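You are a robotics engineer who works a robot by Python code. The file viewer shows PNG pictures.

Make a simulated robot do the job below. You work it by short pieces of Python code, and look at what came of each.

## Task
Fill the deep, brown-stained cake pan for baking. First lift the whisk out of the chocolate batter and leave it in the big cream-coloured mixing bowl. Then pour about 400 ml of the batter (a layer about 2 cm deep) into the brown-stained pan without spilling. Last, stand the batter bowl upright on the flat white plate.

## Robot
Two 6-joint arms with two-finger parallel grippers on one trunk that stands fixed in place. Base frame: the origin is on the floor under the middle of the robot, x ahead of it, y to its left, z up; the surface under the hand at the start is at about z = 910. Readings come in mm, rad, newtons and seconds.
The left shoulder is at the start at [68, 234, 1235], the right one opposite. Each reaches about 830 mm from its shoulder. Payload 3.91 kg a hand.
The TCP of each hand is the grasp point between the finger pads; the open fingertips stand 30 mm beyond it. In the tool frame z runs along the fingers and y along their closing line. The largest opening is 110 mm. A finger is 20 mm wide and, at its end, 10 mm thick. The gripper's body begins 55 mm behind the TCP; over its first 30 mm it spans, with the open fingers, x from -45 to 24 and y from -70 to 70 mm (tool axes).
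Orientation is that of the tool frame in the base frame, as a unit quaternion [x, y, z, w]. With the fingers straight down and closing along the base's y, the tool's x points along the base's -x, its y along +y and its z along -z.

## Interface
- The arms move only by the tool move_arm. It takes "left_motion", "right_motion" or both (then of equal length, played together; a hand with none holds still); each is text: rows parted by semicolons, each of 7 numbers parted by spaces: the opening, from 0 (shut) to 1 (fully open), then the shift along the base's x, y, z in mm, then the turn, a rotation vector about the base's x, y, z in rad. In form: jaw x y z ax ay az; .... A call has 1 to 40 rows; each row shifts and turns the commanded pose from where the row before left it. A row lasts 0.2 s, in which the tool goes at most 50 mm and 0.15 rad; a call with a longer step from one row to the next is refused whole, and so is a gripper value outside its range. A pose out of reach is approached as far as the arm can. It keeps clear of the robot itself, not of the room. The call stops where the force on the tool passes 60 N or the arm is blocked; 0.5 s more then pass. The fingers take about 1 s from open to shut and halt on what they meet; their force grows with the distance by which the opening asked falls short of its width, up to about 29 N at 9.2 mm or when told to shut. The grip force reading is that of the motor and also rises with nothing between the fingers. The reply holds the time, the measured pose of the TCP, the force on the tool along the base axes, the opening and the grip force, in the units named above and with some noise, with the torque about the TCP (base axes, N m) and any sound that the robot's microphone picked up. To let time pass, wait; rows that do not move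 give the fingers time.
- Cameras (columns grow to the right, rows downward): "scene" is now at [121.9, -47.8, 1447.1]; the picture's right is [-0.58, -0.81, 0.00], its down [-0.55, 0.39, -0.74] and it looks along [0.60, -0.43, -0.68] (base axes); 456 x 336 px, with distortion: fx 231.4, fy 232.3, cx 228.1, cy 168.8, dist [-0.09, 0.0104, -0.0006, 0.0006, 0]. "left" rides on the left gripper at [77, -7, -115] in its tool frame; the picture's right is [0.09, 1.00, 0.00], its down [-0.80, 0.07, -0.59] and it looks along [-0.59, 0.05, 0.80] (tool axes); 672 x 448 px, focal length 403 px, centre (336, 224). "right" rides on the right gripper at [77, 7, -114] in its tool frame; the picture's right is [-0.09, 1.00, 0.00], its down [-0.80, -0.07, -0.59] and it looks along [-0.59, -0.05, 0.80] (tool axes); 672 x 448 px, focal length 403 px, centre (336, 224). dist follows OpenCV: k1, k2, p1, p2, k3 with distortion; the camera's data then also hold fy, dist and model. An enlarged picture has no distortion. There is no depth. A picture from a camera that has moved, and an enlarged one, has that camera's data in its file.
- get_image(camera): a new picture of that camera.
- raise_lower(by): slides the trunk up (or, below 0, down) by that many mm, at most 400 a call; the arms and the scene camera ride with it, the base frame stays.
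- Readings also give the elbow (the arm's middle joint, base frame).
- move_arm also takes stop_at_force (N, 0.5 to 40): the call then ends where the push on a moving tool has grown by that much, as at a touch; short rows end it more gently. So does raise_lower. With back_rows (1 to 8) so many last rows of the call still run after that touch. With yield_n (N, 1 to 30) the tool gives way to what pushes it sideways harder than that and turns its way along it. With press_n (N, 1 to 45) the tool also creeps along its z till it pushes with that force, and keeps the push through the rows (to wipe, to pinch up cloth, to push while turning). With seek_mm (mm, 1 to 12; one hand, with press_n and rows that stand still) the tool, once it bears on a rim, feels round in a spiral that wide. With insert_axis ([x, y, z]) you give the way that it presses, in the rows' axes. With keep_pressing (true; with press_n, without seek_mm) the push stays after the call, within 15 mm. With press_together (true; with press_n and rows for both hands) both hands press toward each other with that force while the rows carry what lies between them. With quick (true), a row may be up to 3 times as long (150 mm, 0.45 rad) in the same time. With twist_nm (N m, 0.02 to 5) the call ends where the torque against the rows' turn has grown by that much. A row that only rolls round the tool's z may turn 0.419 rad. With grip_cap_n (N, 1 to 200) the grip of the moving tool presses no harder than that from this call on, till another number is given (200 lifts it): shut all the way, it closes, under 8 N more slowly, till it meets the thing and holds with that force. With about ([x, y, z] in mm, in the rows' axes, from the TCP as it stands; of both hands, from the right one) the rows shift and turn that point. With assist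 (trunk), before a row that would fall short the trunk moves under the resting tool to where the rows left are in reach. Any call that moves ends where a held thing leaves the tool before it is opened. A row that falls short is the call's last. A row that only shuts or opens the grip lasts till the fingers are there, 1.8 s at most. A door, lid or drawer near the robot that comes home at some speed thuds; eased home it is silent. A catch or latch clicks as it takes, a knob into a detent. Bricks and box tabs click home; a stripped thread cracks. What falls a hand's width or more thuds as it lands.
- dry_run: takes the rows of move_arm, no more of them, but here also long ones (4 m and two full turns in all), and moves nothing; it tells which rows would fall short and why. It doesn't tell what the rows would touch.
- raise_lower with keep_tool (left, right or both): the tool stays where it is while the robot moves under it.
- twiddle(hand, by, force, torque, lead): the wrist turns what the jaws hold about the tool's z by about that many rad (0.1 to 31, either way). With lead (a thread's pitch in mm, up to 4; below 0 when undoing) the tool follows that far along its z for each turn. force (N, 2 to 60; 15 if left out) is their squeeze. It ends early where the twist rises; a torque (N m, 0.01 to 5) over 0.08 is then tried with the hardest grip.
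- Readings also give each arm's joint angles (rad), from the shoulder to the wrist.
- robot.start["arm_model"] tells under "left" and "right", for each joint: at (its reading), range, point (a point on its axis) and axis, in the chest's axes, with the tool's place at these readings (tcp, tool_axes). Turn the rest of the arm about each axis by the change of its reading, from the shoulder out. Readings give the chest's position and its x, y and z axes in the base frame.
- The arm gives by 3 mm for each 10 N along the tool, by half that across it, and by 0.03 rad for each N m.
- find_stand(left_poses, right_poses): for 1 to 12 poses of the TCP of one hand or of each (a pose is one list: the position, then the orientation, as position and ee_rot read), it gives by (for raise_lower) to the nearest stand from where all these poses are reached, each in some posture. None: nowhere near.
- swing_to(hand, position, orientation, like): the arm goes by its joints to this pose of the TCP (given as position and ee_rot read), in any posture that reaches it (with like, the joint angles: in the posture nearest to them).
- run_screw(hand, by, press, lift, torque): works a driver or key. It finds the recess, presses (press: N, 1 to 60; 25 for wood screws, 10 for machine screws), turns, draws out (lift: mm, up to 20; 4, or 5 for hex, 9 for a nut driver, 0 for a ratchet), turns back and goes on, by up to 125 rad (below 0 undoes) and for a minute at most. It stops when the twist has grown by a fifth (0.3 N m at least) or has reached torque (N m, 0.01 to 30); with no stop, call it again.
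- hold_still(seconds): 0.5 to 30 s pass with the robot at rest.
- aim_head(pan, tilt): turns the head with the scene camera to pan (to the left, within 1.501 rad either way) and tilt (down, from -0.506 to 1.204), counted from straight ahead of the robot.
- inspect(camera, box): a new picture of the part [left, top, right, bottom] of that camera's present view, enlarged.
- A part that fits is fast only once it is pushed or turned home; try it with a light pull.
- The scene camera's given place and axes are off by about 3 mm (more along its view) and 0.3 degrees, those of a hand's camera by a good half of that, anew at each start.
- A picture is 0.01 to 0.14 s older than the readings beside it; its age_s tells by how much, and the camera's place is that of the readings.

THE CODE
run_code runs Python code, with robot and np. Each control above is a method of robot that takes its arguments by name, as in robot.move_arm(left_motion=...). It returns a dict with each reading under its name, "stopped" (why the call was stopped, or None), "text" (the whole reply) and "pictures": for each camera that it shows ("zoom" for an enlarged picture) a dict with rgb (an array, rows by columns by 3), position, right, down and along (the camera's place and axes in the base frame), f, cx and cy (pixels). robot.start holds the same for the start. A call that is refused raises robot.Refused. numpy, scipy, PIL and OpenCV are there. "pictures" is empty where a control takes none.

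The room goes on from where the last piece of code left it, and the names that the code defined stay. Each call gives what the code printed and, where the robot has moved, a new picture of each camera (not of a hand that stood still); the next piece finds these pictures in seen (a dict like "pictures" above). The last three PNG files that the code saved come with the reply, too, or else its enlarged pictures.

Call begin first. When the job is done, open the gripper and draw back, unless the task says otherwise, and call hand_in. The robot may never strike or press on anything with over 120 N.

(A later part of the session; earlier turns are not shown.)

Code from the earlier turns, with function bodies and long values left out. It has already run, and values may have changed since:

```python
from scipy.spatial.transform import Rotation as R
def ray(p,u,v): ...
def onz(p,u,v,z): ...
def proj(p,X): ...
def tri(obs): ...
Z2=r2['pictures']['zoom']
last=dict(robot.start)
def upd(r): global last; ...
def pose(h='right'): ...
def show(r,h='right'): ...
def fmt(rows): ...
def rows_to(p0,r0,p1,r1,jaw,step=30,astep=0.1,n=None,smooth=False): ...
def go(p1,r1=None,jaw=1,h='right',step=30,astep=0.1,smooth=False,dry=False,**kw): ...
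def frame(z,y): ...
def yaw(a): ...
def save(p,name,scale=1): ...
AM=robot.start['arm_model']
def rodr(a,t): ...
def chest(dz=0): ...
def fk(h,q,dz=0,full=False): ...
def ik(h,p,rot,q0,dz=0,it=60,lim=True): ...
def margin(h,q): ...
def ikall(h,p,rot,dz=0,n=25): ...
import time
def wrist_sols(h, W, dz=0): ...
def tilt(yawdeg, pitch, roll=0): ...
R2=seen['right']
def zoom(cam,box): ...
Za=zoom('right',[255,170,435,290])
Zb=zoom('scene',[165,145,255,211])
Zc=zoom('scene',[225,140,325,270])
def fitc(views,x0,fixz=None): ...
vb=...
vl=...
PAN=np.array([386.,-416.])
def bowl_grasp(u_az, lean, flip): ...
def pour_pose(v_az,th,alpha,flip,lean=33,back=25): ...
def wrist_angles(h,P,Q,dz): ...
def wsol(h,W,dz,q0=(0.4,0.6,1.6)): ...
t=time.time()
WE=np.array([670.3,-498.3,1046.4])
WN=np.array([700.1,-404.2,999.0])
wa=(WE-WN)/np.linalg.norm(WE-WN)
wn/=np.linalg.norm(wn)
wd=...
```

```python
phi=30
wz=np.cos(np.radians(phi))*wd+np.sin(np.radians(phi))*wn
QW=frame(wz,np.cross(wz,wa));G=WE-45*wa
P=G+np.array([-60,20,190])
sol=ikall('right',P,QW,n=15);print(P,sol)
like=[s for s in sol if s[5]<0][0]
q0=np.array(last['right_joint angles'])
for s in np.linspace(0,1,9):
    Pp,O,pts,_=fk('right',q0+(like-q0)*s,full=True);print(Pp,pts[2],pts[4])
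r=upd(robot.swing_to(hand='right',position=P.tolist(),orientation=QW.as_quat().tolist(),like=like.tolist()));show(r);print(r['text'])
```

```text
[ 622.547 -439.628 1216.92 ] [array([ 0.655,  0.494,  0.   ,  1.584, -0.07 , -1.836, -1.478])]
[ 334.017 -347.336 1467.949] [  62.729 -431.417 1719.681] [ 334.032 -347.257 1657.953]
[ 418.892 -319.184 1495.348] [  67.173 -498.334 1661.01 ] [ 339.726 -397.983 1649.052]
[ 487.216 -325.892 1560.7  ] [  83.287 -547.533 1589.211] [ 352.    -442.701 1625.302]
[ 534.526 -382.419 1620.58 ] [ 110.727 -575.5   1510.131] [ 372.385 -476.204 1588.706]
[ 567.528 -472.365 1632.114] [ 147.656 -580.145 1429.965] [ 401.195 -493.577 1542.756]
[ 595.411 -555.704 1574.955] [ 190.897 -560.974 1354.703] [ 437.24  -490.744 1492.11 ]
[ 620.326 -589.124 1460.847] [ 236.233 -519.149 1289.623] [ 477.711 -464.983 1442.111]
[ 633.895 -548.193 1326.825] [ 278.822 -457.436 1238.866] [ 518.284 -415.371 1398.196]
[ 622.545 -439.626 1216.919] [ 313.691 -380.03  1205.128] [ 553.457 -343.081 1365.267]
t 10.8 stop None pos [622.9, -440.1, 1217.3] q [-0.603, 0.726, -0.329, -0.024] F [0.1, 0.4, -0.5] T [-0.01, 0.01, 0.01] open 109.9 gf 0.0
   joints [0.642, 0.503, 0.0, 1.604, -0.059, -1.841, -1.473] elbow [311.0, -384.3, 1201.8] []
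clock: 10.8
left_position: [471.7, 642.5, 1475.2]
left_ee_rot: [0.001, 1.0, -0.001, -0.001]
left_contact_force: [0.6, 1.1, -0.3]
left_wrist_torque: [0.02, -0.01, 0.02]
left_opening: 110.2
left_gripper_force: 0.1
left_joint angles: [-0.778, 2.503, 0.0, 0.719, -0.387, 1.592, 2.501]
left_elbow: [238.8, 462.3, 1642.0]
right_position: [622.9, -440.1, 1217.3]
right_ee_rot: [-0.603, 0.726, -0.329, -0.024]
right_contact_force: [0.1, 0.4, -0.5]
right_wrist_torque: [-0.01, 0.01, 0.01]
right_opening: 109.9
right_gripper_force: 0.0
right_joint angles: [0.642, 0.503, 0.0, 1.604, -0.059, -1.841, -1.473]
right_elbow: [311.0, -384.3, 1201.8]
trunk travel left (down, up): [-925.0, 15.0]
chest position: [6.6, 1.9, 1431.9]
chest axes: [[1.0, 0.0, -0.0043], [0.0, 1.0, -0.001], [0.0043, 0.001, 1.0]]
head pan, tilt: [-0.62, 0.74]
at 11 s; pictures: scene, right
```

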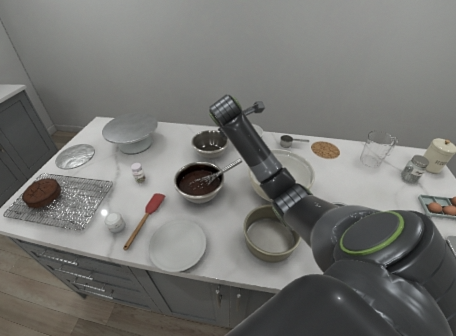

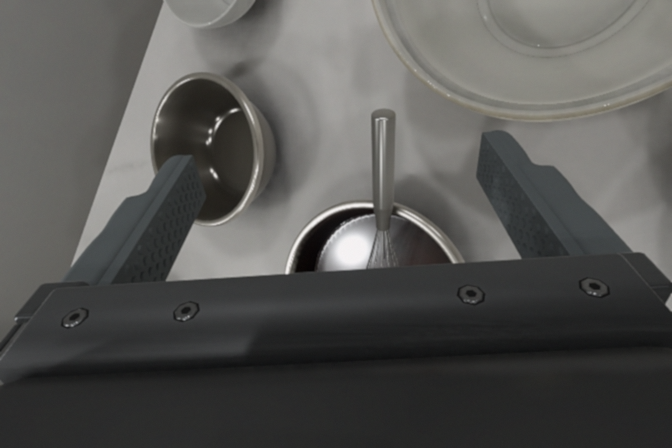

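```python
def pic(cam='right'): return robot.get_image(camera=cam)['pictures'][cam]
R3=seen['right'];print(proj(R3,[WE,WN]))
go([670,-300,1200],QW,smooth=True);R4=pic();save(R4,'a.png',1.5)
go(G-90*wz,QW,smooth=True);R5=pic();save(R5,'b.png',1.5)
print(proj(R4,[WE,WN]),proj(R5,[WE,WN]))
```

```text
[[379.347 109.195]
 [382.218 225.47 ]]
t 12.8 stop None pos [670.7, -298.5, 1197.6] q [-0.603, 0.726, -0.33, -0.023] F [0.3, 0.1, 0.1] T [-0.01, -0.03, 0.02] open 109.9 gf 0.1
   joints [0.777, 0.129, 0.0, 1.431, -0.426, -1.808, -1.454] elbow [349.7, -250.2, 1201.2] []
t 14.9 stop None pos [648.4, -414.4, 1100.2] q [-0.603, 0.726, -0.33, -0.023] F [0.3, 0.1, 0.5] T [0.0, -0.01, -0.01] open 109.9 gf 0.0
   joints [0.574, 0.335, 0.0, 1.349, -0.218, -1.525, -1.401] elbow [299.0, -333.1, 1169.9] []
[[ 411.385 -138.802]
 [ 408.304   48.206]] [[326.446  16.812]
 [344.189 210.923]]
at 15 s; pictures: scene, right, a.png, b.png
```

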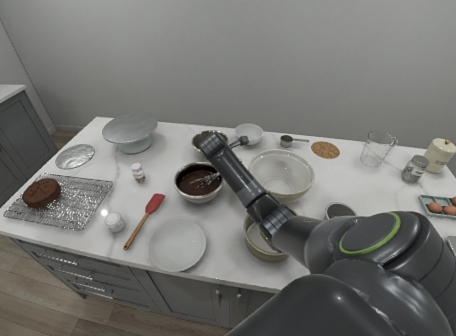

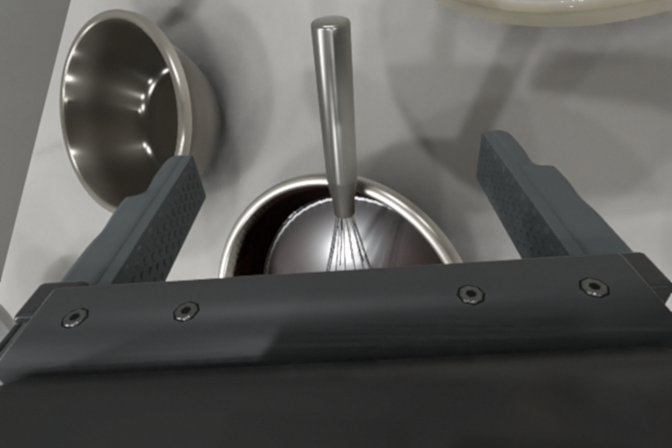

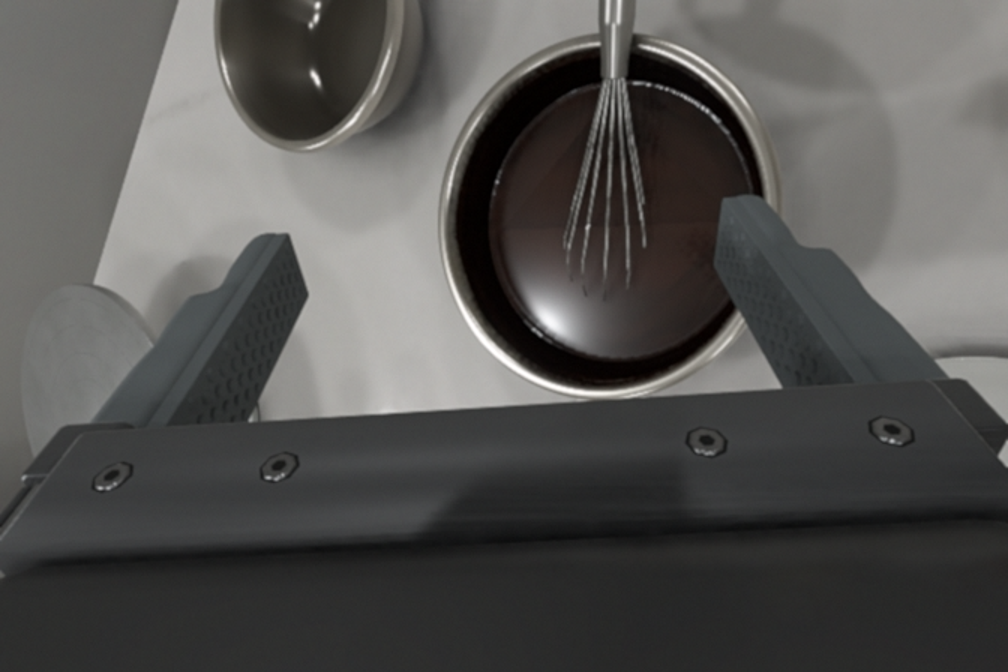

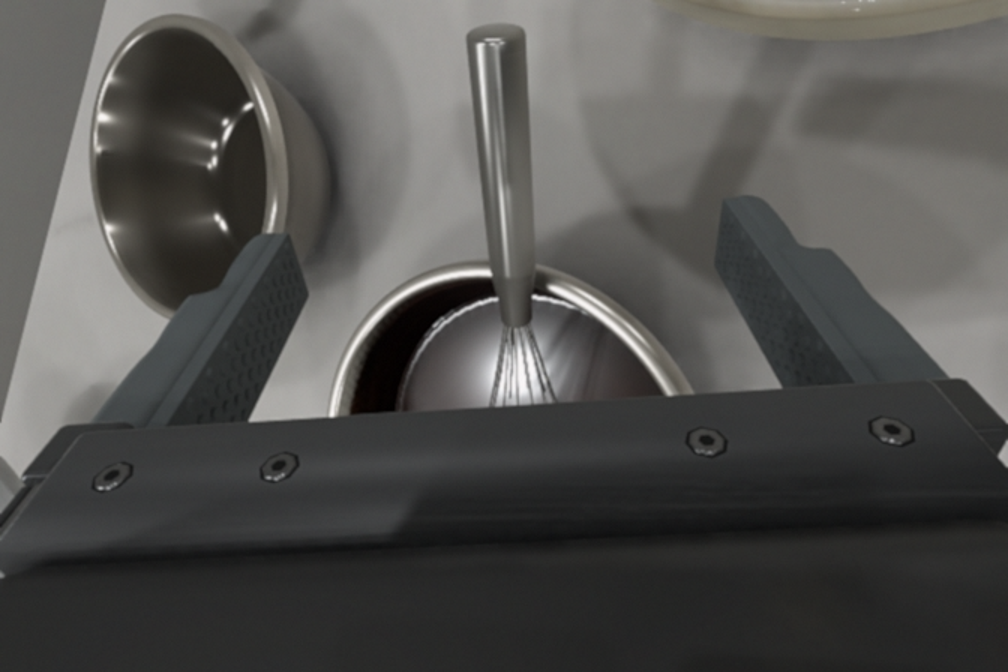

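```python
print('end',tri([(R5,496/1.5,34/1.5),(R3,383,114),(Za,52/1.5,383/1.5)]),tri([(R5,496/1.5,34/1.5),(R3,383,114)]), tri([(R5,496/1.5,34/1.5),(Zb,768/2,150/2)]))
print('neck',tri([(R5,516/1.5,320/1.5),(R3,383,228),(R4,614/1.5,77/1.5),(Za,380/1.5,348/1.5)]),tri([(R5,516/1.5,320/1.5),(R3,383,228),(R4,614/1.5,77/1.5)]))
vb2=[(R4,1.5,[(439,225),(455,150),(500,85),(570,40),(660,37),(730,80),(770,150),(745,330),(690,378),(610,399),(530,380),(465,315)]),
     (R5,1.5,[(329,410),(345,350),(390,295),(470,262),(560,270),(630,312),(693,392)]),
     (R3,1,[(286,270),(305,228),(350,202),(410,207),(445,232),(465,262)])]
print(fitc(vb2,[725,-332,995,100]),fitc(vb2+vb[1:2],[725,-332,995,100]))
vl2=[(R4,1.5,[(490,210),(505,155),(545,105),(590,85),(660,87),(715,120),(748,175),(690,330),(620,359),(555,345),(505,285)]),
     (R5,1.5,[(401,400),(415,350),(450,313),(490,298),(560,303),(610,330),(655,385)])]
print(fitc(vl2,[725,-332,955,85]),fitc(vl2+vl[1:2],[725,-332,955,85]))
vi=[(R4,1.5,[(456,225),(472,155),(512,95),(570,58),(655,55),(720,95),(757,160),(680,365),(610,385),(540,368),(480,305)])]
print('inner',fitc(vi,[725,-332,990,90],fixz=988))
```

```text
end (array([ 663.874, -492.424, 1057.041]), [1.7242074003980274, 0.24584038541069672, 1.7832322638956575]) (array([ 666.439, -493.558, 1050.204]), [0.10324963495030151, 0.10324963495044512]) (array([ 664.362, -493.855, 1052.378]), [1.6377871573187106, 1.6377871573184517])
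neck (array([ 698.809, -401.848, 1003.359]), [1.3858958118596463, 1.0739410643213605, 1.4484830364212609, 2.30923556941588]) (array([ 699.972, -402.099,  998.785]), [0.8172261445653619, 0.4004061999923795, 0.4321948490286679])
(array([ 726.637, -328.971,  991.086,  101.495]), 1.3344452325088347) (array([ 724.726, -329.319,  996.838,  100.478]), 1.9812581110122074)
(array([ 725.511, -329.79 ,  964.625,   81.524]), 1.3041298444454887) (array([ 723.777, -329.611,  970.298,   81.33 ]), 1.705021670023073)
inner (array([ 725.019, -328.766,  988.   ,   92.013]), 0.8066799884431408)
at 15 s; pictures: none, as the robot has not moved
```

```python
WE=np.array([665.7,-493.5,1051.5]);WN=np.array([699.7,-402.0,999.8])
wa=(WE-WN)/np.linalg.norm(WE-WN);wn=np.cross([0,0,1.],wa);wn/=np.linalg.norm(wn);wd=np.cross(wn,wa)
if wd[2]>0: wd=-wd
phi=25
wz=np.cos(np.radians(phi))*wd+np.sin(np.radians(phi))*wn
QW=frame(wz,np.cross(wz,wa));G=WE-30*wa-8*wz
print(G,ik('right',G,QW,last['right_joint angles']))
go(G-55*wz,QW,jaw=0.5,smooth=True)
F0=upd(robot.hold_still(seconds=2));show(F0)
R6=pic();save(R6,'a.png');print(proj(R6,[WE,WN]))
go(G,QW,jaw=0.5,step=10,stop_at_force=4)
```

```text
[ 672.947 -464.29  1043.866] (array([ 0.717,  0.369,  0.   ,  0.87 , -0.236, -1.312, -1.328]), np.float64(1.1416716934477523e-05))
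t 16.3 stop None pos [659.9, -434.9, 1087.4] q [-0.584, 0.747, -0.309, -0.076] F [0.0, -0.3, 0.4] T [0.01, -0.02, -0.03] open 55.2 gf 0.1
   joints [0.661, 0.346, 0.0, 1.148, -0.257, -1.531, -1.367] elbow [320.0, -332.3, 1189.3] []
t 18.3 stop None pos [659.5, -434.8, 1087.6] q [-0.584, 0.747, -0.309, -0.076] F [0.5, 0.0, -0.3] T [0.03, -0.04, 0.01] open 55.2 gf 0.1
   joints [0.661, 0.346, 0.0, 1.15, -0.255, -1.532, -1.367] elbow [321.0, -332.0, 1193.2] []
[[328.603  66.441]
 [346.682 262.369]]
t 20.8 stop None pos [672.8, -463.6, 1042.0] q [-0.584, 0.748, -0.308, -0.074] F [-0.4, -0.6, 0.3] T [0.06, -0.02, 0.03] open 55.2 gf 0.1
   joints [0.698, 0.368, 0.0, 0.906, -0.237, -1.325, -1.328] elbow [329.0, -337.3, 1200.2] []
at 21 s; pictures: scene, right, a.png
```

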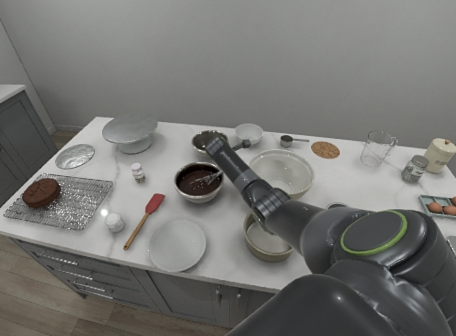

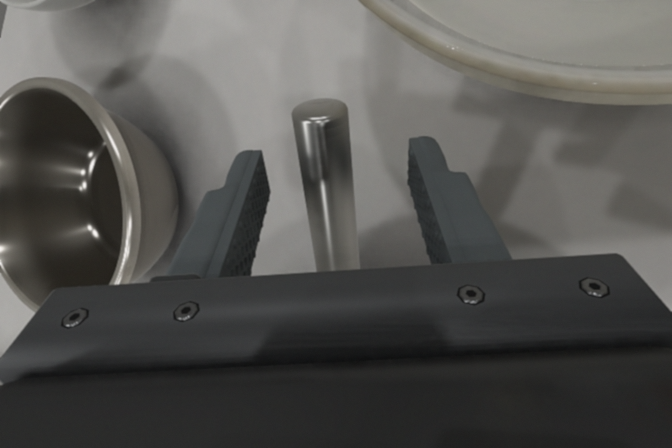

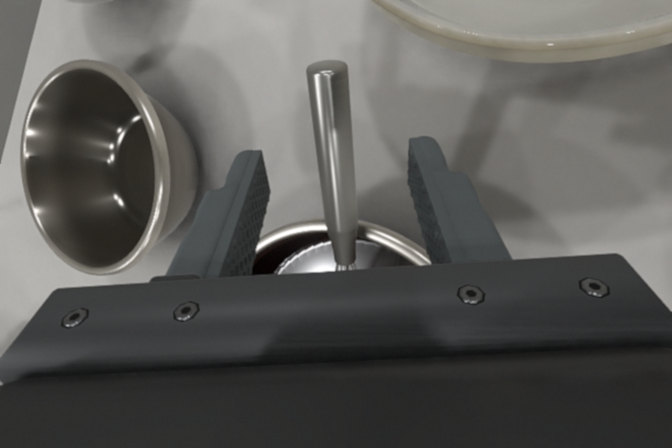

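```python
R7=seen['right']
E,e=tri([(R7,320,110),(R6,327,69),(R5,496/1.5,34/1.5),(R3,383,114)]);print(E,e)
p,Q=pose();print('end in tool',Q.inv().apply(E-p),'neck',Q.inv().apply(WN-p))
d=ray(R7,320,110);dep=18.7*403/55
print('by width',Q.inv().apply(R7['position']+d*dep/(d@R7['along'])-p))
def grip(j,n=3,h='right',**kw):
    r=upd(robot.move_arm(**{h+'_motion':fmt([[j,0,0,0,0,0,0]]*n)},**kw));show(r,h);return r
```

```text
[ 667.466 -494.143 1048.603] [0.6088504782810703, 0.5311415265589041, 0.1145440907912548, 0.5234763764116717]
end in tool [30.013 -1.509 10.092] neck [-79.072  -0.98    6.755]
by width [27.837 -2.321 17.507]
at 21 s; pictures: none, as the robot has not moved
```

```python
Fb=upd(robot.hold_still(seconds=3));show(Fb)
grip(0.3,2);grip(0,6)
p,Q=pose()
go(p+[-3,-8,25],Q,jaw=0,step=6)
```

```text
t 23.8 stop None pos [672.7, -463.5, 1042.1] q [-0.584, 0.748, -0.308, -0.074] F [-0.4, -0.1, -0.2] T [0.0, -0.02, 0.01] open 55.2 gf 0.0
   joints [0.698, 0.368, 0.0, 0.908, -0.237, -1.325, -1.328] elbow [329.0, -337.3, 1200.2] []
t 24.8 stop None pos [673.3, -463.9, 1041.8] q [-0.582, 0.749, -0.307, -0.071] F [0.0, -0.5, -0.7] T [0.01, 0.0, 0.02] open 33.3 gf 0.1
   joints [0.698, 0.37, 0.0, 0.906, -0.23, -1.321, -1.326] elbow [329.0, -337.3, 1200.2] []
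t 26.6 stop None pos [673.0, -463.9, 1042.2] q [-0.583, 0.749, -0.307, -0.071] F [1.2, 0.4, 0.7] T [0.01, -0.01, -0.06] open 17.3 gf 29.2
   joints [0.696, 0.37, 0.0, 0.908, -0.229, -1.323, -1.326] elbow [330.4, -340.3, 1203.0] []
t 27.9 stop None pos [669.6, -472.0, 1066.4] q [-0.584, 0.748, -0.307, -0.072] F [-0.5, -0.5, -1.2] T [-0.03, 0.03, 0.02] open 17.3 gf 29.2
   joints [0.691, 0.4, 0.0, 0.99, -0.199, -1.395, -1.361] elbow [324.2, -347.9, 1203.8] []
at 28 s; pictures: scene, right
```

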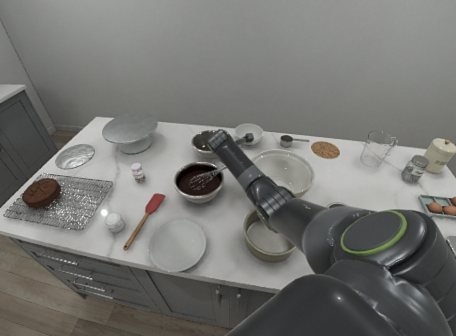

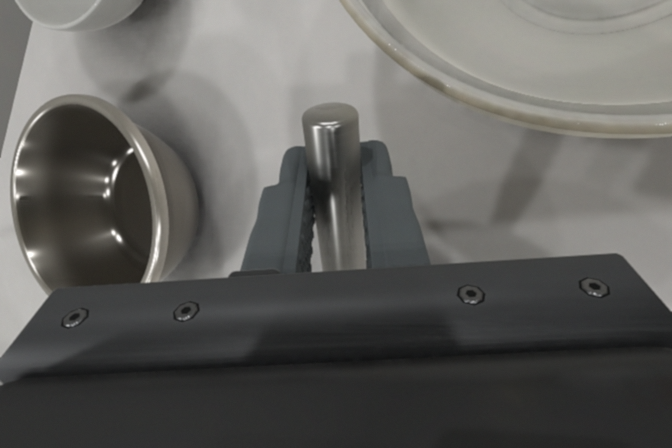

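```python
p,Q=pose()
go(p+[0,-3,60],Q,jaw=0,step=8)
Zd=zoom('scene',[165,125,265,205]);save(Zd,'a.png',2)
r=upd(robot.hold_still(seconds=4));show(r)
Ze=zoom('scene',[165,125,265,205]);save(Ze,'b.png',2)
```

```text
t 30.0 stop None pos [670.6, -475.4, 1127.8] q [-0.584, 0.748, -0.307, -0.072] F [0.2, 0.5, -0.7] T [-0.04, 0.0, -0.01] open 17.3 gf 29.1
   joints [0.723, 0.447, 0.0, 1.119, -0.155, -1.548, -1.417] elbow [333.4, -360.8, 1214.2] []
t 34.2 stop None pos [670.3, -475.4, 1127.4] q [-0.583, 0.748, -0.307, -0.072] F [0.3, -0.3, -1.0] T [-0.02, 0.0, -0.01] open 17.3 gf 29.1
   joints [0.723, 0.447, 0.0, 1.121, -0.155, -1.548, -1.417] elbow [334.0, -360.0, 1217.1] []
at 34 s; pictures: scene, right, a.png, b.png
```

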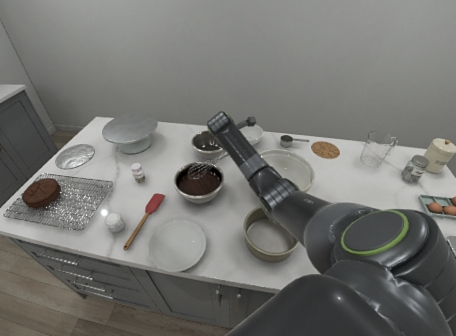

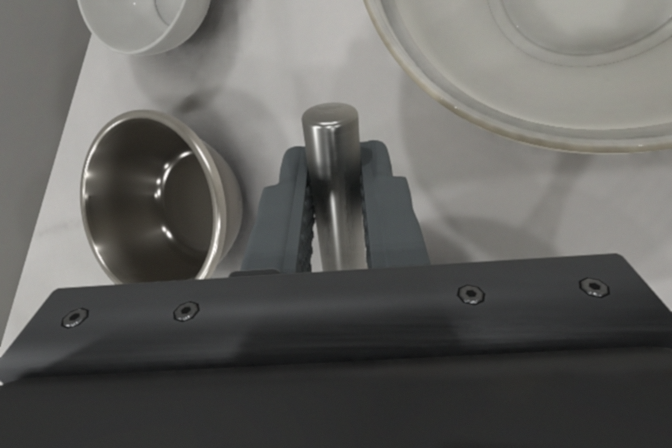

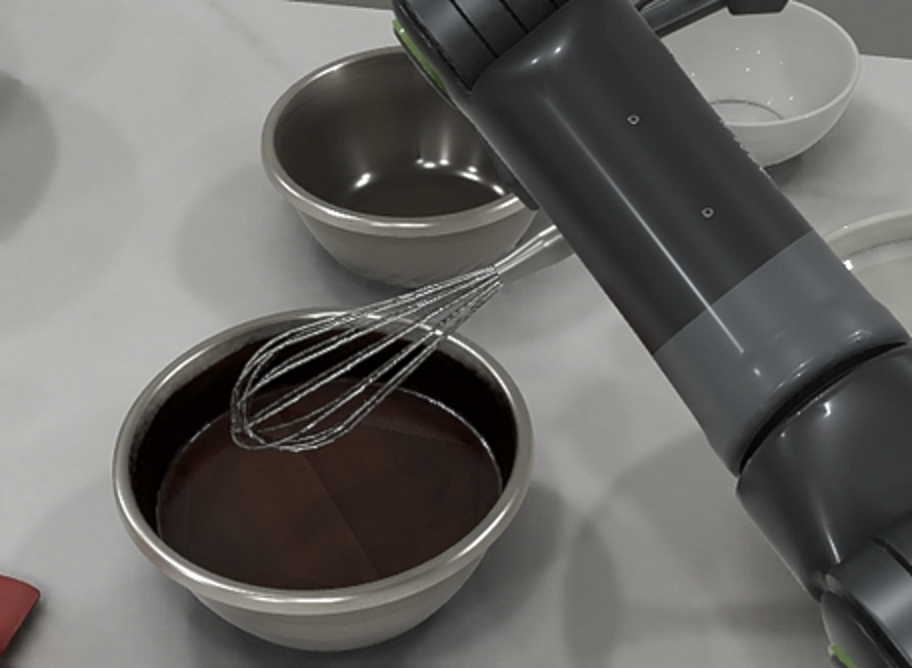

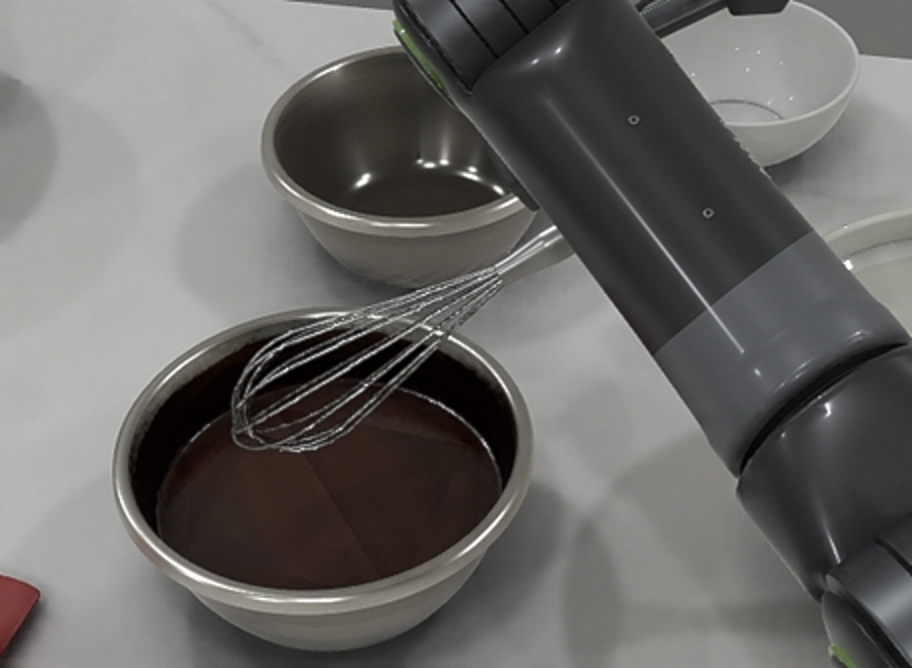

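```python
R8=seen['right']
p,Q=pose()
Et=np.array([30,0,10.]);Nt=np.array([-79,0,7.]);at=(Nt-Et)/np.linalg.norm(Nt-Et)
for s in (110,220,230,240,250,260):
    X=p+Q.apply(Et+at*s);print(s,X,proj(Ze,X)*2)
vc2=[(R8,1,[(363,2),(385,50),(430,95),(500,132),(590,153),(665,150)]),(R3,1,[(372,5),(390,45),(430,85),(490,113),(560,121),(630,108)]),
     (R2,1,[(94,150),(120,102),(269,175),(250,218),(210,237)]),(Zc,2,[(314,150),(340,85),(400,53),(460,45),(550,65),(620,110),(651,185)]),(Z2,1,[(83,85),(105,53),(160,45),(215,57)])]
print(fitc(vc2,[540,-597,1035,129]))
vcb=[(R8,1,[(489,5),(505,35),(545,58),(600,66),(655,55)]),(R3,1,[(478,5),(495,38),(540,55),(600,42),(640,10)]),(Zc,2,[(378,225),(400,193),(450,182),(510,203),(543,250)]),(R2,1,[(163,135),(180,110),(215,108),(242,150),(225,175)])]
print(fitc(vcb,[540,-597,920,60]))
```

```text
110 [ 696.758 -412.913 1084.537] [[489.753 271.266]]
220 [ 729.981 -320.118 1035.695] [[286.705 388.328]]
230 [ 733.002 -311.683 1031.255] [[268.543 398.799]]
240 [ 736.022 -303.247 1026.815] [[250.428 409.243]]
250 [ 739.042 -294.811 1022.375] [[232.362 419.658]]
260 [ 742.063 -286.375 1017.935] [[214.344 430.046]]
(array([ 541.588, -599.471, 1036.524,  129.8  ]), 2.0622751230482477)
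(array([ 542.447, -596.792,  934.143,   68.662]), 1.8347500029003743)
at 34 s; pictures: none, as the robot has not moved
```

```python
CR=np.array([542.,-598.])
def whisk_pose(head,az,el,phi):
    a=yaw(az).apply([np.cos(np.radians(el)),0,np.sin(np.radians(el))])
    n=np.cross([0,0,1.],a);n/=np.linalg.norm(n);d=np.cross(n,a);d*=-np.sign(d[2])
    z=np.cos(np.radians(phi))*d+np.sin(np.radians(phi))*n
    Q=frame(z,np.cross(z,a))*R.from_rotvec([0,np.arctan2(3,109),0])
    return np.array(head)-Q.apply(Et+at*213),Q
def check(P,Q,h='right',q=None,dz=0):
    q,e=ik(h,P,Q,last[h+'_joint angles'] if q is None else q,dz);print('   ik',q,'err %.4f margin %.2f'%(e,margin(h,q)),'elbow',fk(h,q,dz,True)[2][2]);return q
az=-122
hc=np.r_[CR-10*yaw(az).apply([1,0,0])[:2],0]
p,Q=pose()
P1=p+[0,0,60];check(P1,Q)
P2,Q2=whisk_pose(hc+[0,0,1095],az,28,22);print(P2,Q2.apply(at));q=check(P2,Q2)
P3,Q3=whisk_pose(hc+[0,0,985],az,38,18);print(P3);q=check(P3,Q3,q=q)
P4,Q4=whisk_pose(hc+[0,0,945],az,38,18);print(P4);q=check(P4,Q4,q=q)
go(P1,Q,jaw=0,step=15,smooth=True)
go(P2,Q2,jaw=0,step=25,smooth=True)
```

```text
ik [ 0.791  0.486  0.     1.182 -0.129 -1.675 -1.467] err 0.0000 margin 0.33 elbow [ 350.351 -367.151 1238.025]
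[ 461.001 -721.143 1188.297] [ 0.468  0.749 -0.469]
   ik [ 0.276  1.151  0.     1.336  0.506 -1.546 -1.296] err 0.0000 margin 0.46 elbow [ 165.2   -549.392 1302.119]
[ 471.434 -705.581 1104.377]
   ik [ 0.349  0.888  0.     1.173  0.097 -1.538 -1.355] err 0.0000 margin 0.47 elbow [ 202.846 -498.817 1234.26 ]
[ 471.434 -705.581 1064.377]
   ik [ 0.351  0.829  0.     1.076  0.042 -1.441 -1.337] err 0.0000 margin 0.57 elbow [ 207.342 -485.039 1219.446]
t 35.8 stop None pos [668.9, -477.2, 1187.6] q [-0.583, 0.748, -0.307, -0.072] F [0.1, 0.8, -0.4] T [-0.02, 0.03, 0.01] open 17.3 gf 29.0
   joints [0.778, 0.49, 0.0, 1.21, -0.122, -1.688, -1.464] elbow [342.4, -370.7, 1237.2] []
t 40.9 stop None pos [462.4, -719.3, 1188.3] q [-0.497, 0.809, -0.285, -0.131] F [-0.1, -0.3, -0.8] T [0.0, 0.02, 0.0] open 17.3 gf 29.1
   joints [0.269, 1.15, 0.0, 1.356, 0.503, -1.557, -1.281] elbow [159.2, -548.0, 1302.5] []
at 41 s; pictures: scene, right
```

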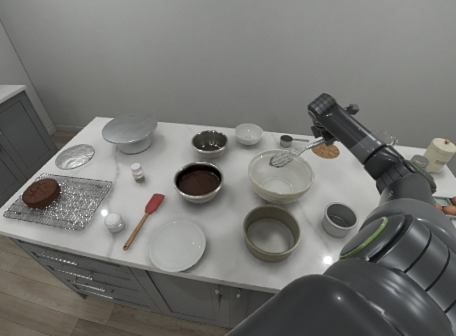

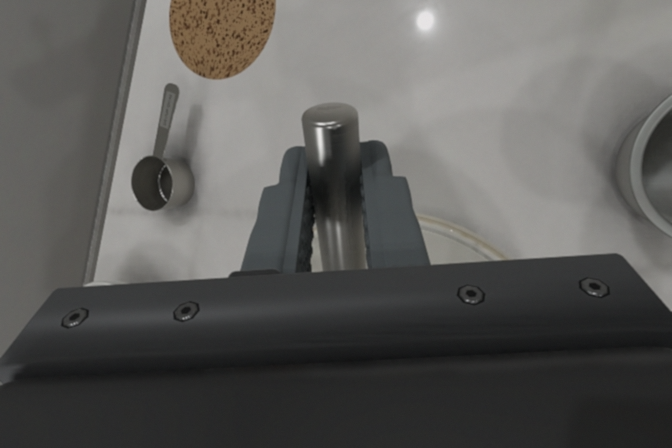

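```python
hc=np.r_[CR+0*yaw(az).apply([1,0,0])[:2],0]
P3,Q3=whisk_pose(hc+[0,0,980],az,38,12);check(P3,Q3)
go(P3,Q3,jaw=0,step=20,smooth=True)
Zf=zoom('scene',[240,115,360,215]);save(Zf,'a.png',2)
```

```text
ik [ 0.417  0.875  0.     1.052  0.088 -1.577 -1.395] err 0.0001 margin 0.43 elbow [ 222.208 -496.181 1240.656]
t 42.8 stop None pos [465.1, -714.3, 1100.3] q [-0.485, 0.802, -0.248, -0.244] F [-0.9, -0.5, -0.3] T [-0.01, 0.01, 0.0] open 17.3 gf 29.1
   joints [0.401, 0.888, 0.0, 1.077, 0.112, -1.585, -1.395] elbow [213.9, -502.4, 1241.6] []
at 43 s; pictures: scene, right, a.png
```

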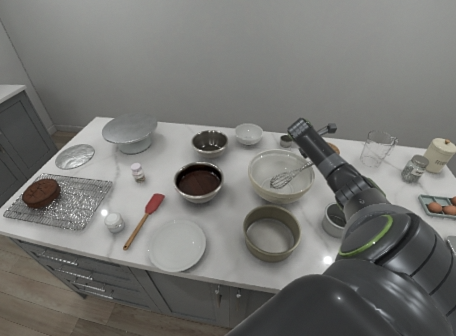

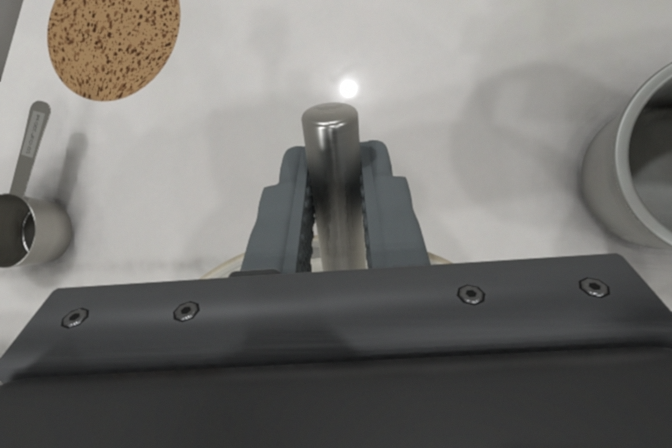

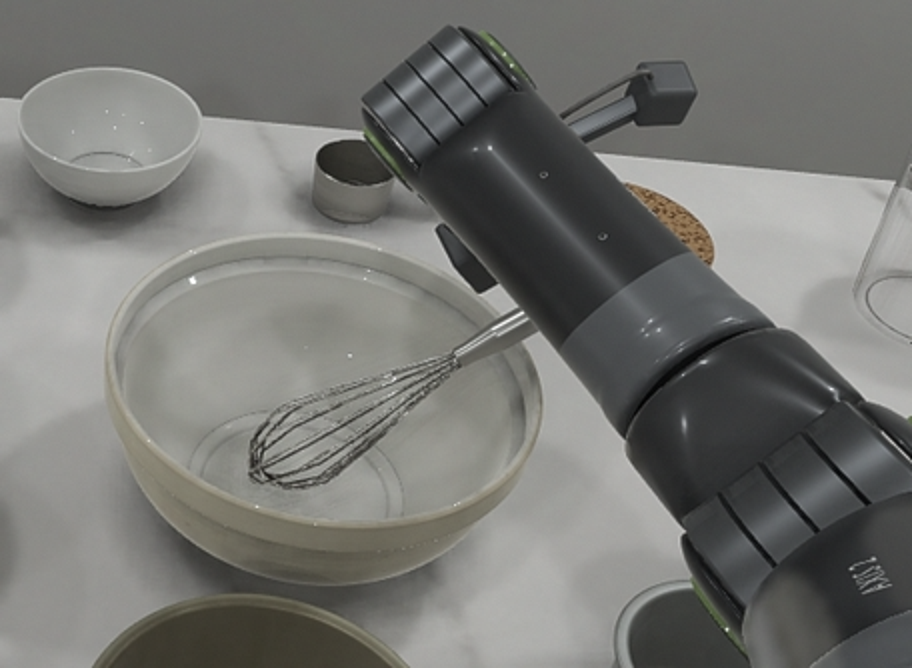

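```python
p,Q=pose()
r=go(p+[0,0,-42],Q,jaw=0,step=2,stop_at_force=1.5)
r=upd(robot.hold_still(seconds=1.5));show(r)
p,Q=pose();print('head',p+Q.apply(Et+at*213))
Zf=zoom('scene',[240,115,360,215]);save(Zf,'a.png',2)
```

```text
t 45.2 stop stopped in row 9 (right hand): the force on the tool changed by as much as was asked; the commanded pose now lies on the row's line, as far along as the tool got pos [465.7, -714.3, 1085.0] q [-0.485, 0.802, -0.248, -0.244] F [0.3, -0.8, -1.3] T [-0.03, 0.02, -0.02] open 17.3 gf 28.7
   joints [0.401, 0.866, 0.0, 1.037, 0.093, -1.546, -1.388] elbow [217.1, -494.3, 1233.8] []
t 46.7 stop None pos [465.6, -714.3, 1085.2] q [-0.485, 0.802, -0.248, -0.244] F [-0.8, 0.1, -0.9] T [-0.02, 0.03, 0.0] open 17.3 gf 29.2
   joints [0.401, 0.866, 0.0, 1.037, 0.093, -1.546, -1.388] elbow [217.1, -494.3, 1233.8] []
head [ 540.002 -596.702  966.408]
at 47 s; pictures: scene, right, a.png
```

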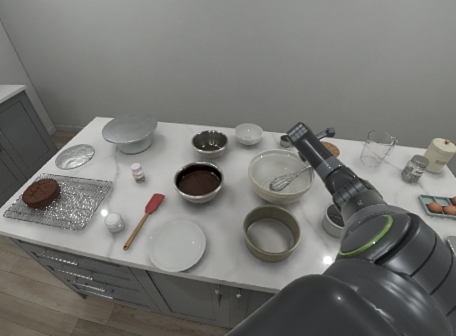

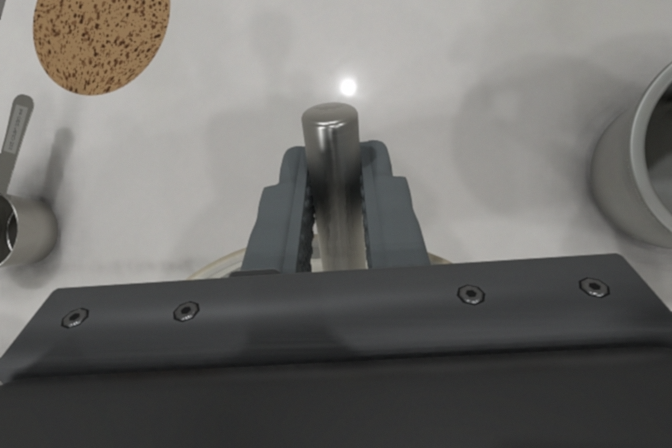

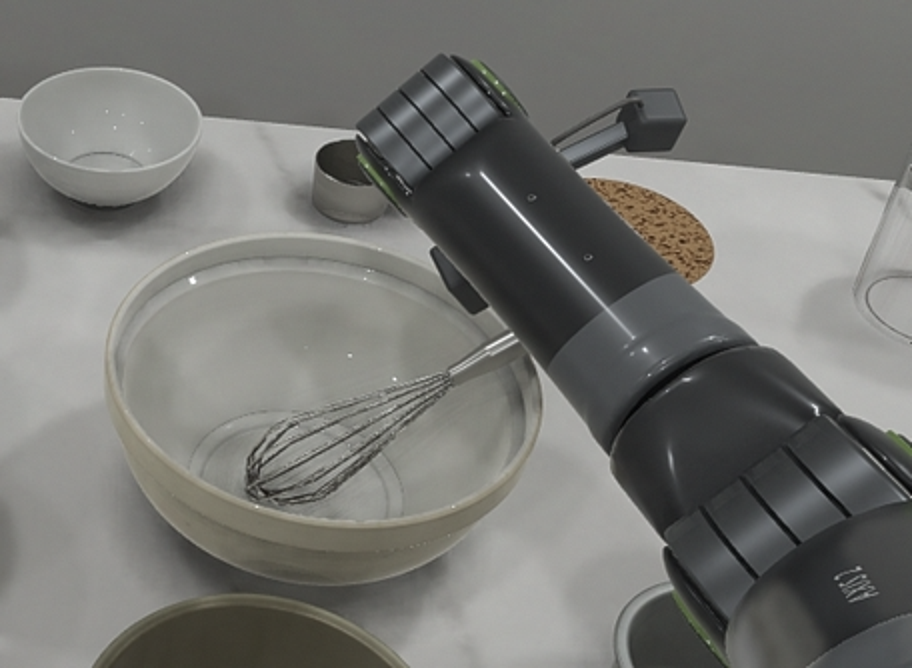

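```python
for i in range(4):
    p,Q=pose()
    r=go(p+[0,0,-5],Q,jaw=0,step=2,stop_at_force=2.5)
    st=r['stopped']
    r=upd(robot.hold_still(seconds=1));print(r['right_contact_force'],r['right_wrist_torque'])
    p,Q=pose();print('head',p+Q.apply(Et+at*213))
    if st or r['right_contact_force'][2]>0.3: break
Zf=zoom('scene',[240,115,360,215]);save(Zf,'a.png',2)
```

```text
t 47.8 stop stopped in row 3 (right hand): the force on the tool changed by as much as was asked; the commanded pose now lies on the row's line, as far along as the tool got pos [467.1, -714.6, 1083.1] q [-0.486, 0.802, -0.248, -0.243] F [1.3, -0.5, 0.2] T [0.06, 0.01, 0.02] open 17.3 gf 29.3
   joints [0.407, 0.862, 0.0, 1.026, 0.091, -1.539, -1.389] elbow [218.5, -491.4, 1237.2] []
[0.6, -0.2, 0.2] [0.02, -0.03, -0.02]
head [ 539.687 -595.872  965.362]
at 49 s; pictures: scene, a.png
```

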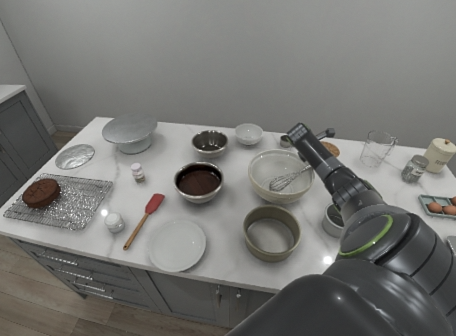

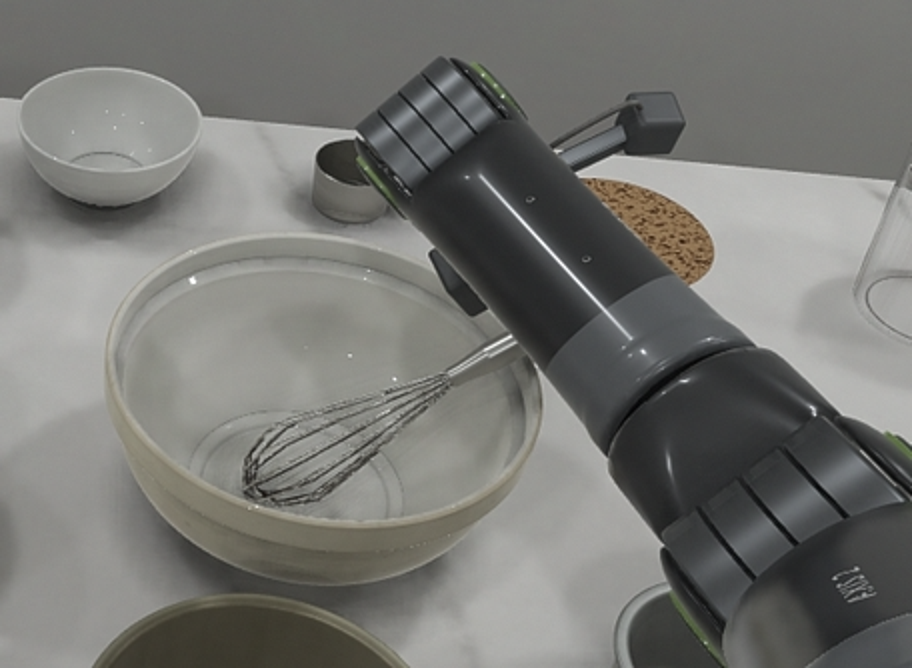

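```python
p,Q=pose();ab=Q.apply(Et+at*213)
nax=np.cross([0,0,1.],-Q.apply(at));nax/=np.linalg.norm(nax)
print(nax, R.from_rotvec(nax*0.1).apply(-ab)+ab)
rows=[[0,0,0,0.1,*(nax*0.012)]]*11
r=upd(robot.move_arm(right_motion=fmt(rows),about=ab.tolist(),stop_at_force=2.5));show(r)
r=upd(robot.hold_still(seconds=1.5));print(r['right_contact_force'],r['right_wrist_torque'])
p,Q=pose();print('head',p+Q.apply(Et+at*213),'el',np.degrees(np.arcsin(-Q.apply(at)[2])))
Zf=zoom('scene',[240,115,360,215]);save(Zf,'a.png',2)
```

```text
[ 0.853 -0.522  0.   ] [ -5.809  -9.503 -14.505]
t 50.5 stop stopped in row 6 (right hand): the force on the tool changed by as much as was asked; the commanded pose now lies on the row's line, as far along as the tool got pos [463.9, -718.9, 1076.0] q [-0.484, 0.812, -0.236, -0.224] F [1.0, 0.7, -0.4] T [-0.02, 0.02, 0.0] open 17.3 gf 29.4
   joints [0.396, 0.881, 0.0, 1.005, 0.155, -1.508, -1.384] elbow [214.8, -497.7, 1239.6] []
[-0.2, -0.3, -0.4] [0.0, 0.01, 0.01]
head [ 540.794 -595.26   964.944] el 34.283163714706866
at 52 s; pictures: scene, right, a.png
```

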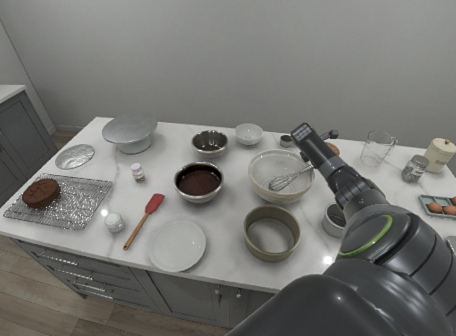

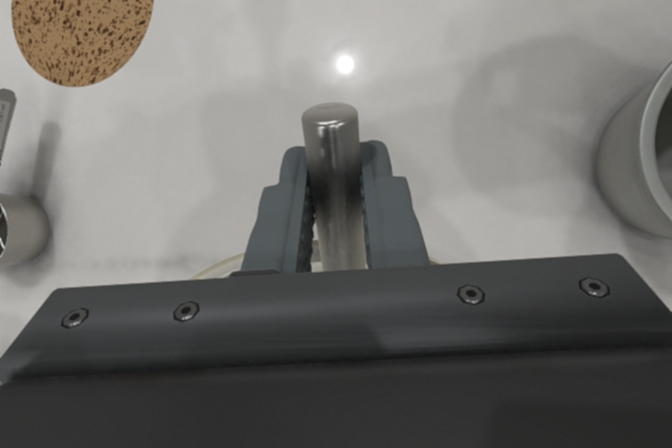

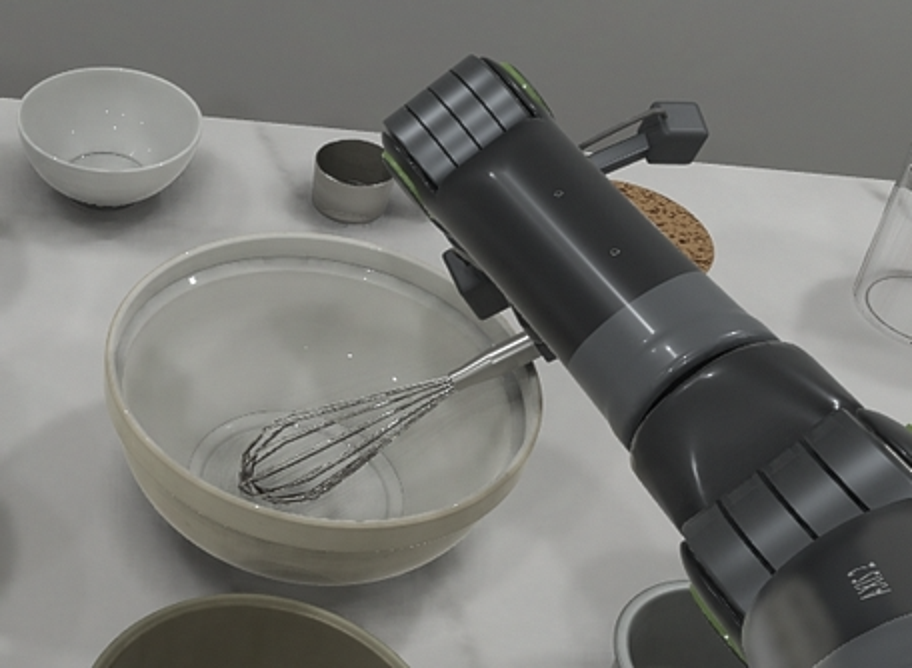

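```python
grip(0.22,3);grip(0.36,4)
Zf=zoom('scene',[240,115,360,215]);save(Zf,'a.png',2);save(pic(),'b.png')
```

```text
t 53.0 stop None pos [462.1, -718.6, 1075.5] q [-0.484, 0.814, -0.233, -0.221] F [-0.4, 0.8, -0.5] T [-0.03, 0.0, -0.02] open 23.8 gf 0.1
   joints [0.396, 0.883, 0.0, 1.005, 0.164, -1.508, -1.386] elbow [214.7, -496.8, 1237.1] []
t 54.4 stop None pos [463.0, -719.0, 1077.2] q [-0.484, 0.813, -0.234, -0.223] F [-0.4, -0.5, -0.3] T [-0.01, 0.01, -0.02] open 39.1 gf 0.0
   joints [0.4, 0.881, 0.0, 1.002, 0.162, -1.508, -1.388] elbow [213.7, -494.9, 1240.9] []
at 54 s; pictures: scene, right, a.png, b.png
```

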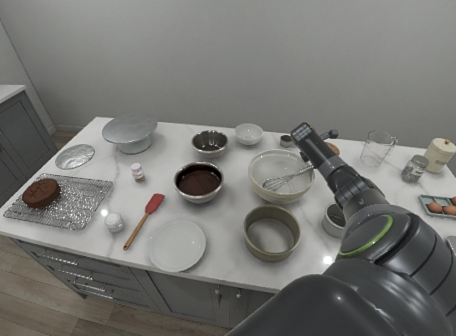

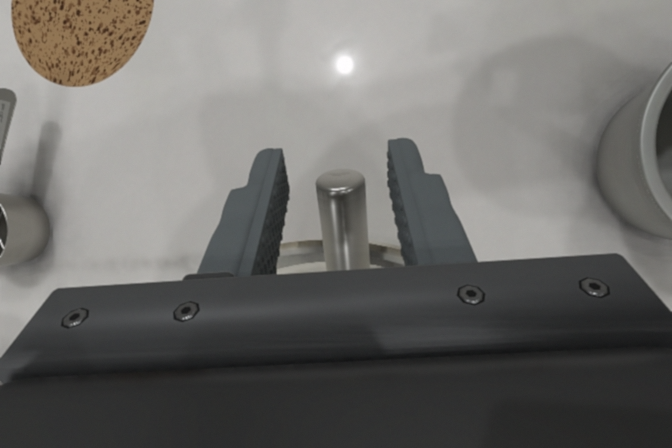

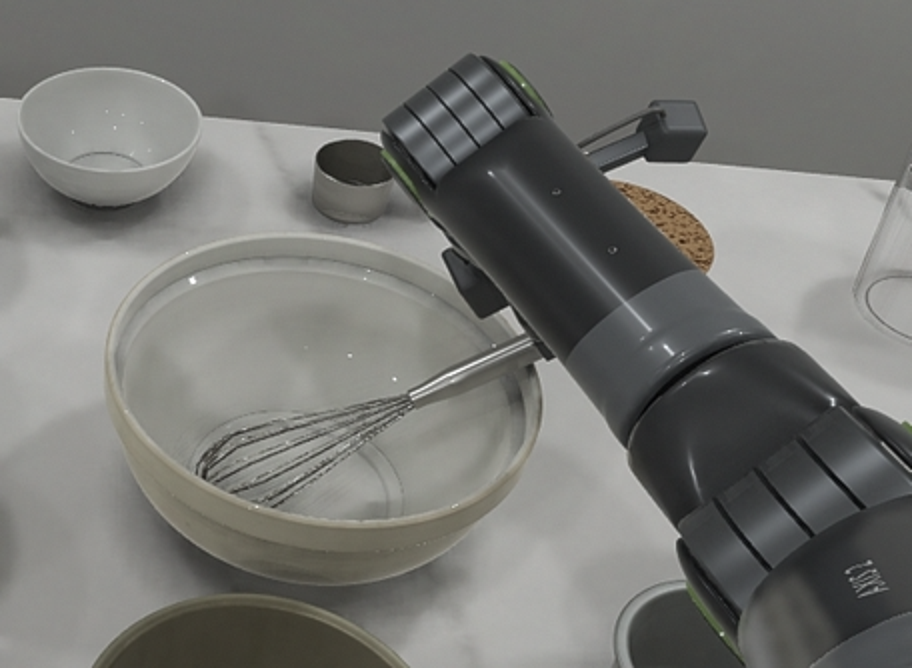

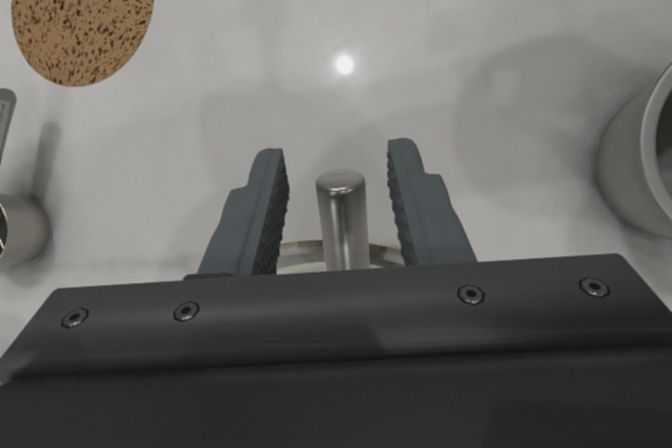

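```python
p,Q=pose()
go(p-60*Q.apply([0,0,1])+[0,0,20],Q,jaw=0.36,step=15,smooth=True)
go([470,-680,1210],Q,jaw=1,step=25,smooth=True)
# view of the pan: camera looks at the pan
def cam_pose(campos,target,upvec):
    # tool pose so that pixel (336,130) looks at target; picture's up roughly along upvec
    Rc=np.array([[-0.09,1,0],[-0.80,-0.07,-0.59],[-0.59,-0.05,0.80]]).T
    U,_,V=np.linalg.svd(Rc);Rc=U@V
    d=np.array(target,float)-campos;d/=np.linalg.norm(d);dn=-np.array(upvec,float);dn-=d*(dn@d);dn/=np.linalg.norm(dn)
    W=np.c_[np.cross(dn,d),dn,d]@R.from_rotvec([-np.arctan(94/403),0,0]).as_matrix()
    Q=R.from_matrix(W@Rc.T);return np.array(campos)-Q.apply([77,7,-114]),Q
for cp,up in (([420,-500,1330],[-0.3,-1,0]),([450,-480,1330],[0,-1,0]),([470,-470,1300],[0.3,-1,0]),([480,-420,1300],[1,-0.3,0])):
    P,Qv=cam_pose(np.array(cp,float),[386,-416,950],up);print(P,Qv.apply([0,0,1]));check(P,Qv)
```

```text
t 56.7 stop None pos [471.2, -683.5, 1144.9] q [-0.484, 0.813, -0.234, -0.223] F [0.4, 0.0, 0.8] T [-0.01, 0.03, 0.01] open 39.1 gf 0.1
   joints [0.401, 0.935, 0.0, 1.25, 0.211, -1.758, -1.365] elbow [210.6, -509.3, 1253.8] []
t 58.3 stop None pos [470.1, -680.6, 1209.8] q [-0.484, 0.814, -0.235, -0.218] F [-0.3, 0.1, -0.5] T [0.0, 0.01, -0.04] open 110.2 gf 0.1
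   joints [0.442, 1.03, 0.0, 1.347, 0.293, -1.887, -1.379] elbow [212.8, -526.5, 1284.9] []
[ 416.494 -446.721 1203.024] [-0.201 -0.172 -0.964]
   ik [ 0.433  0.897  0.     1.902  0.968 -2.007 -1.025] err 0.4944 margin 0.00 elbow [ 224.049 -499.507 1247.013]
[ 428.817 -432.211 1202.558] [-0.161 -0.239 -0.958]
   ik [ 0.477  0.805  0.     1.946  0.801 -2.007 -1.362] err 0.5879 margin 0.00 elbow [ 243.771 -476.315 1231.344]
[ 432.686 -425.233 1175.19 ] [-0.115 -0.238 -0.964]
   ik [ 0.411  0.745  0.     1.951  0.679 -2.007 -1.706] err 0.4816 margin 0.00 elbow [ 229.713 -463.515 1207.596]
[ 421.038 -410.605 1175.866] [ 0.126 -0.105 -0.986]
   ik [ 0.231  0.91   0.     2.108  0.922 -2.007 -2.481] err 0.0235 margin 0.00 elbow [ 168.172 -508.14  1228.028]
at 58 s; pictures: scene, right
```

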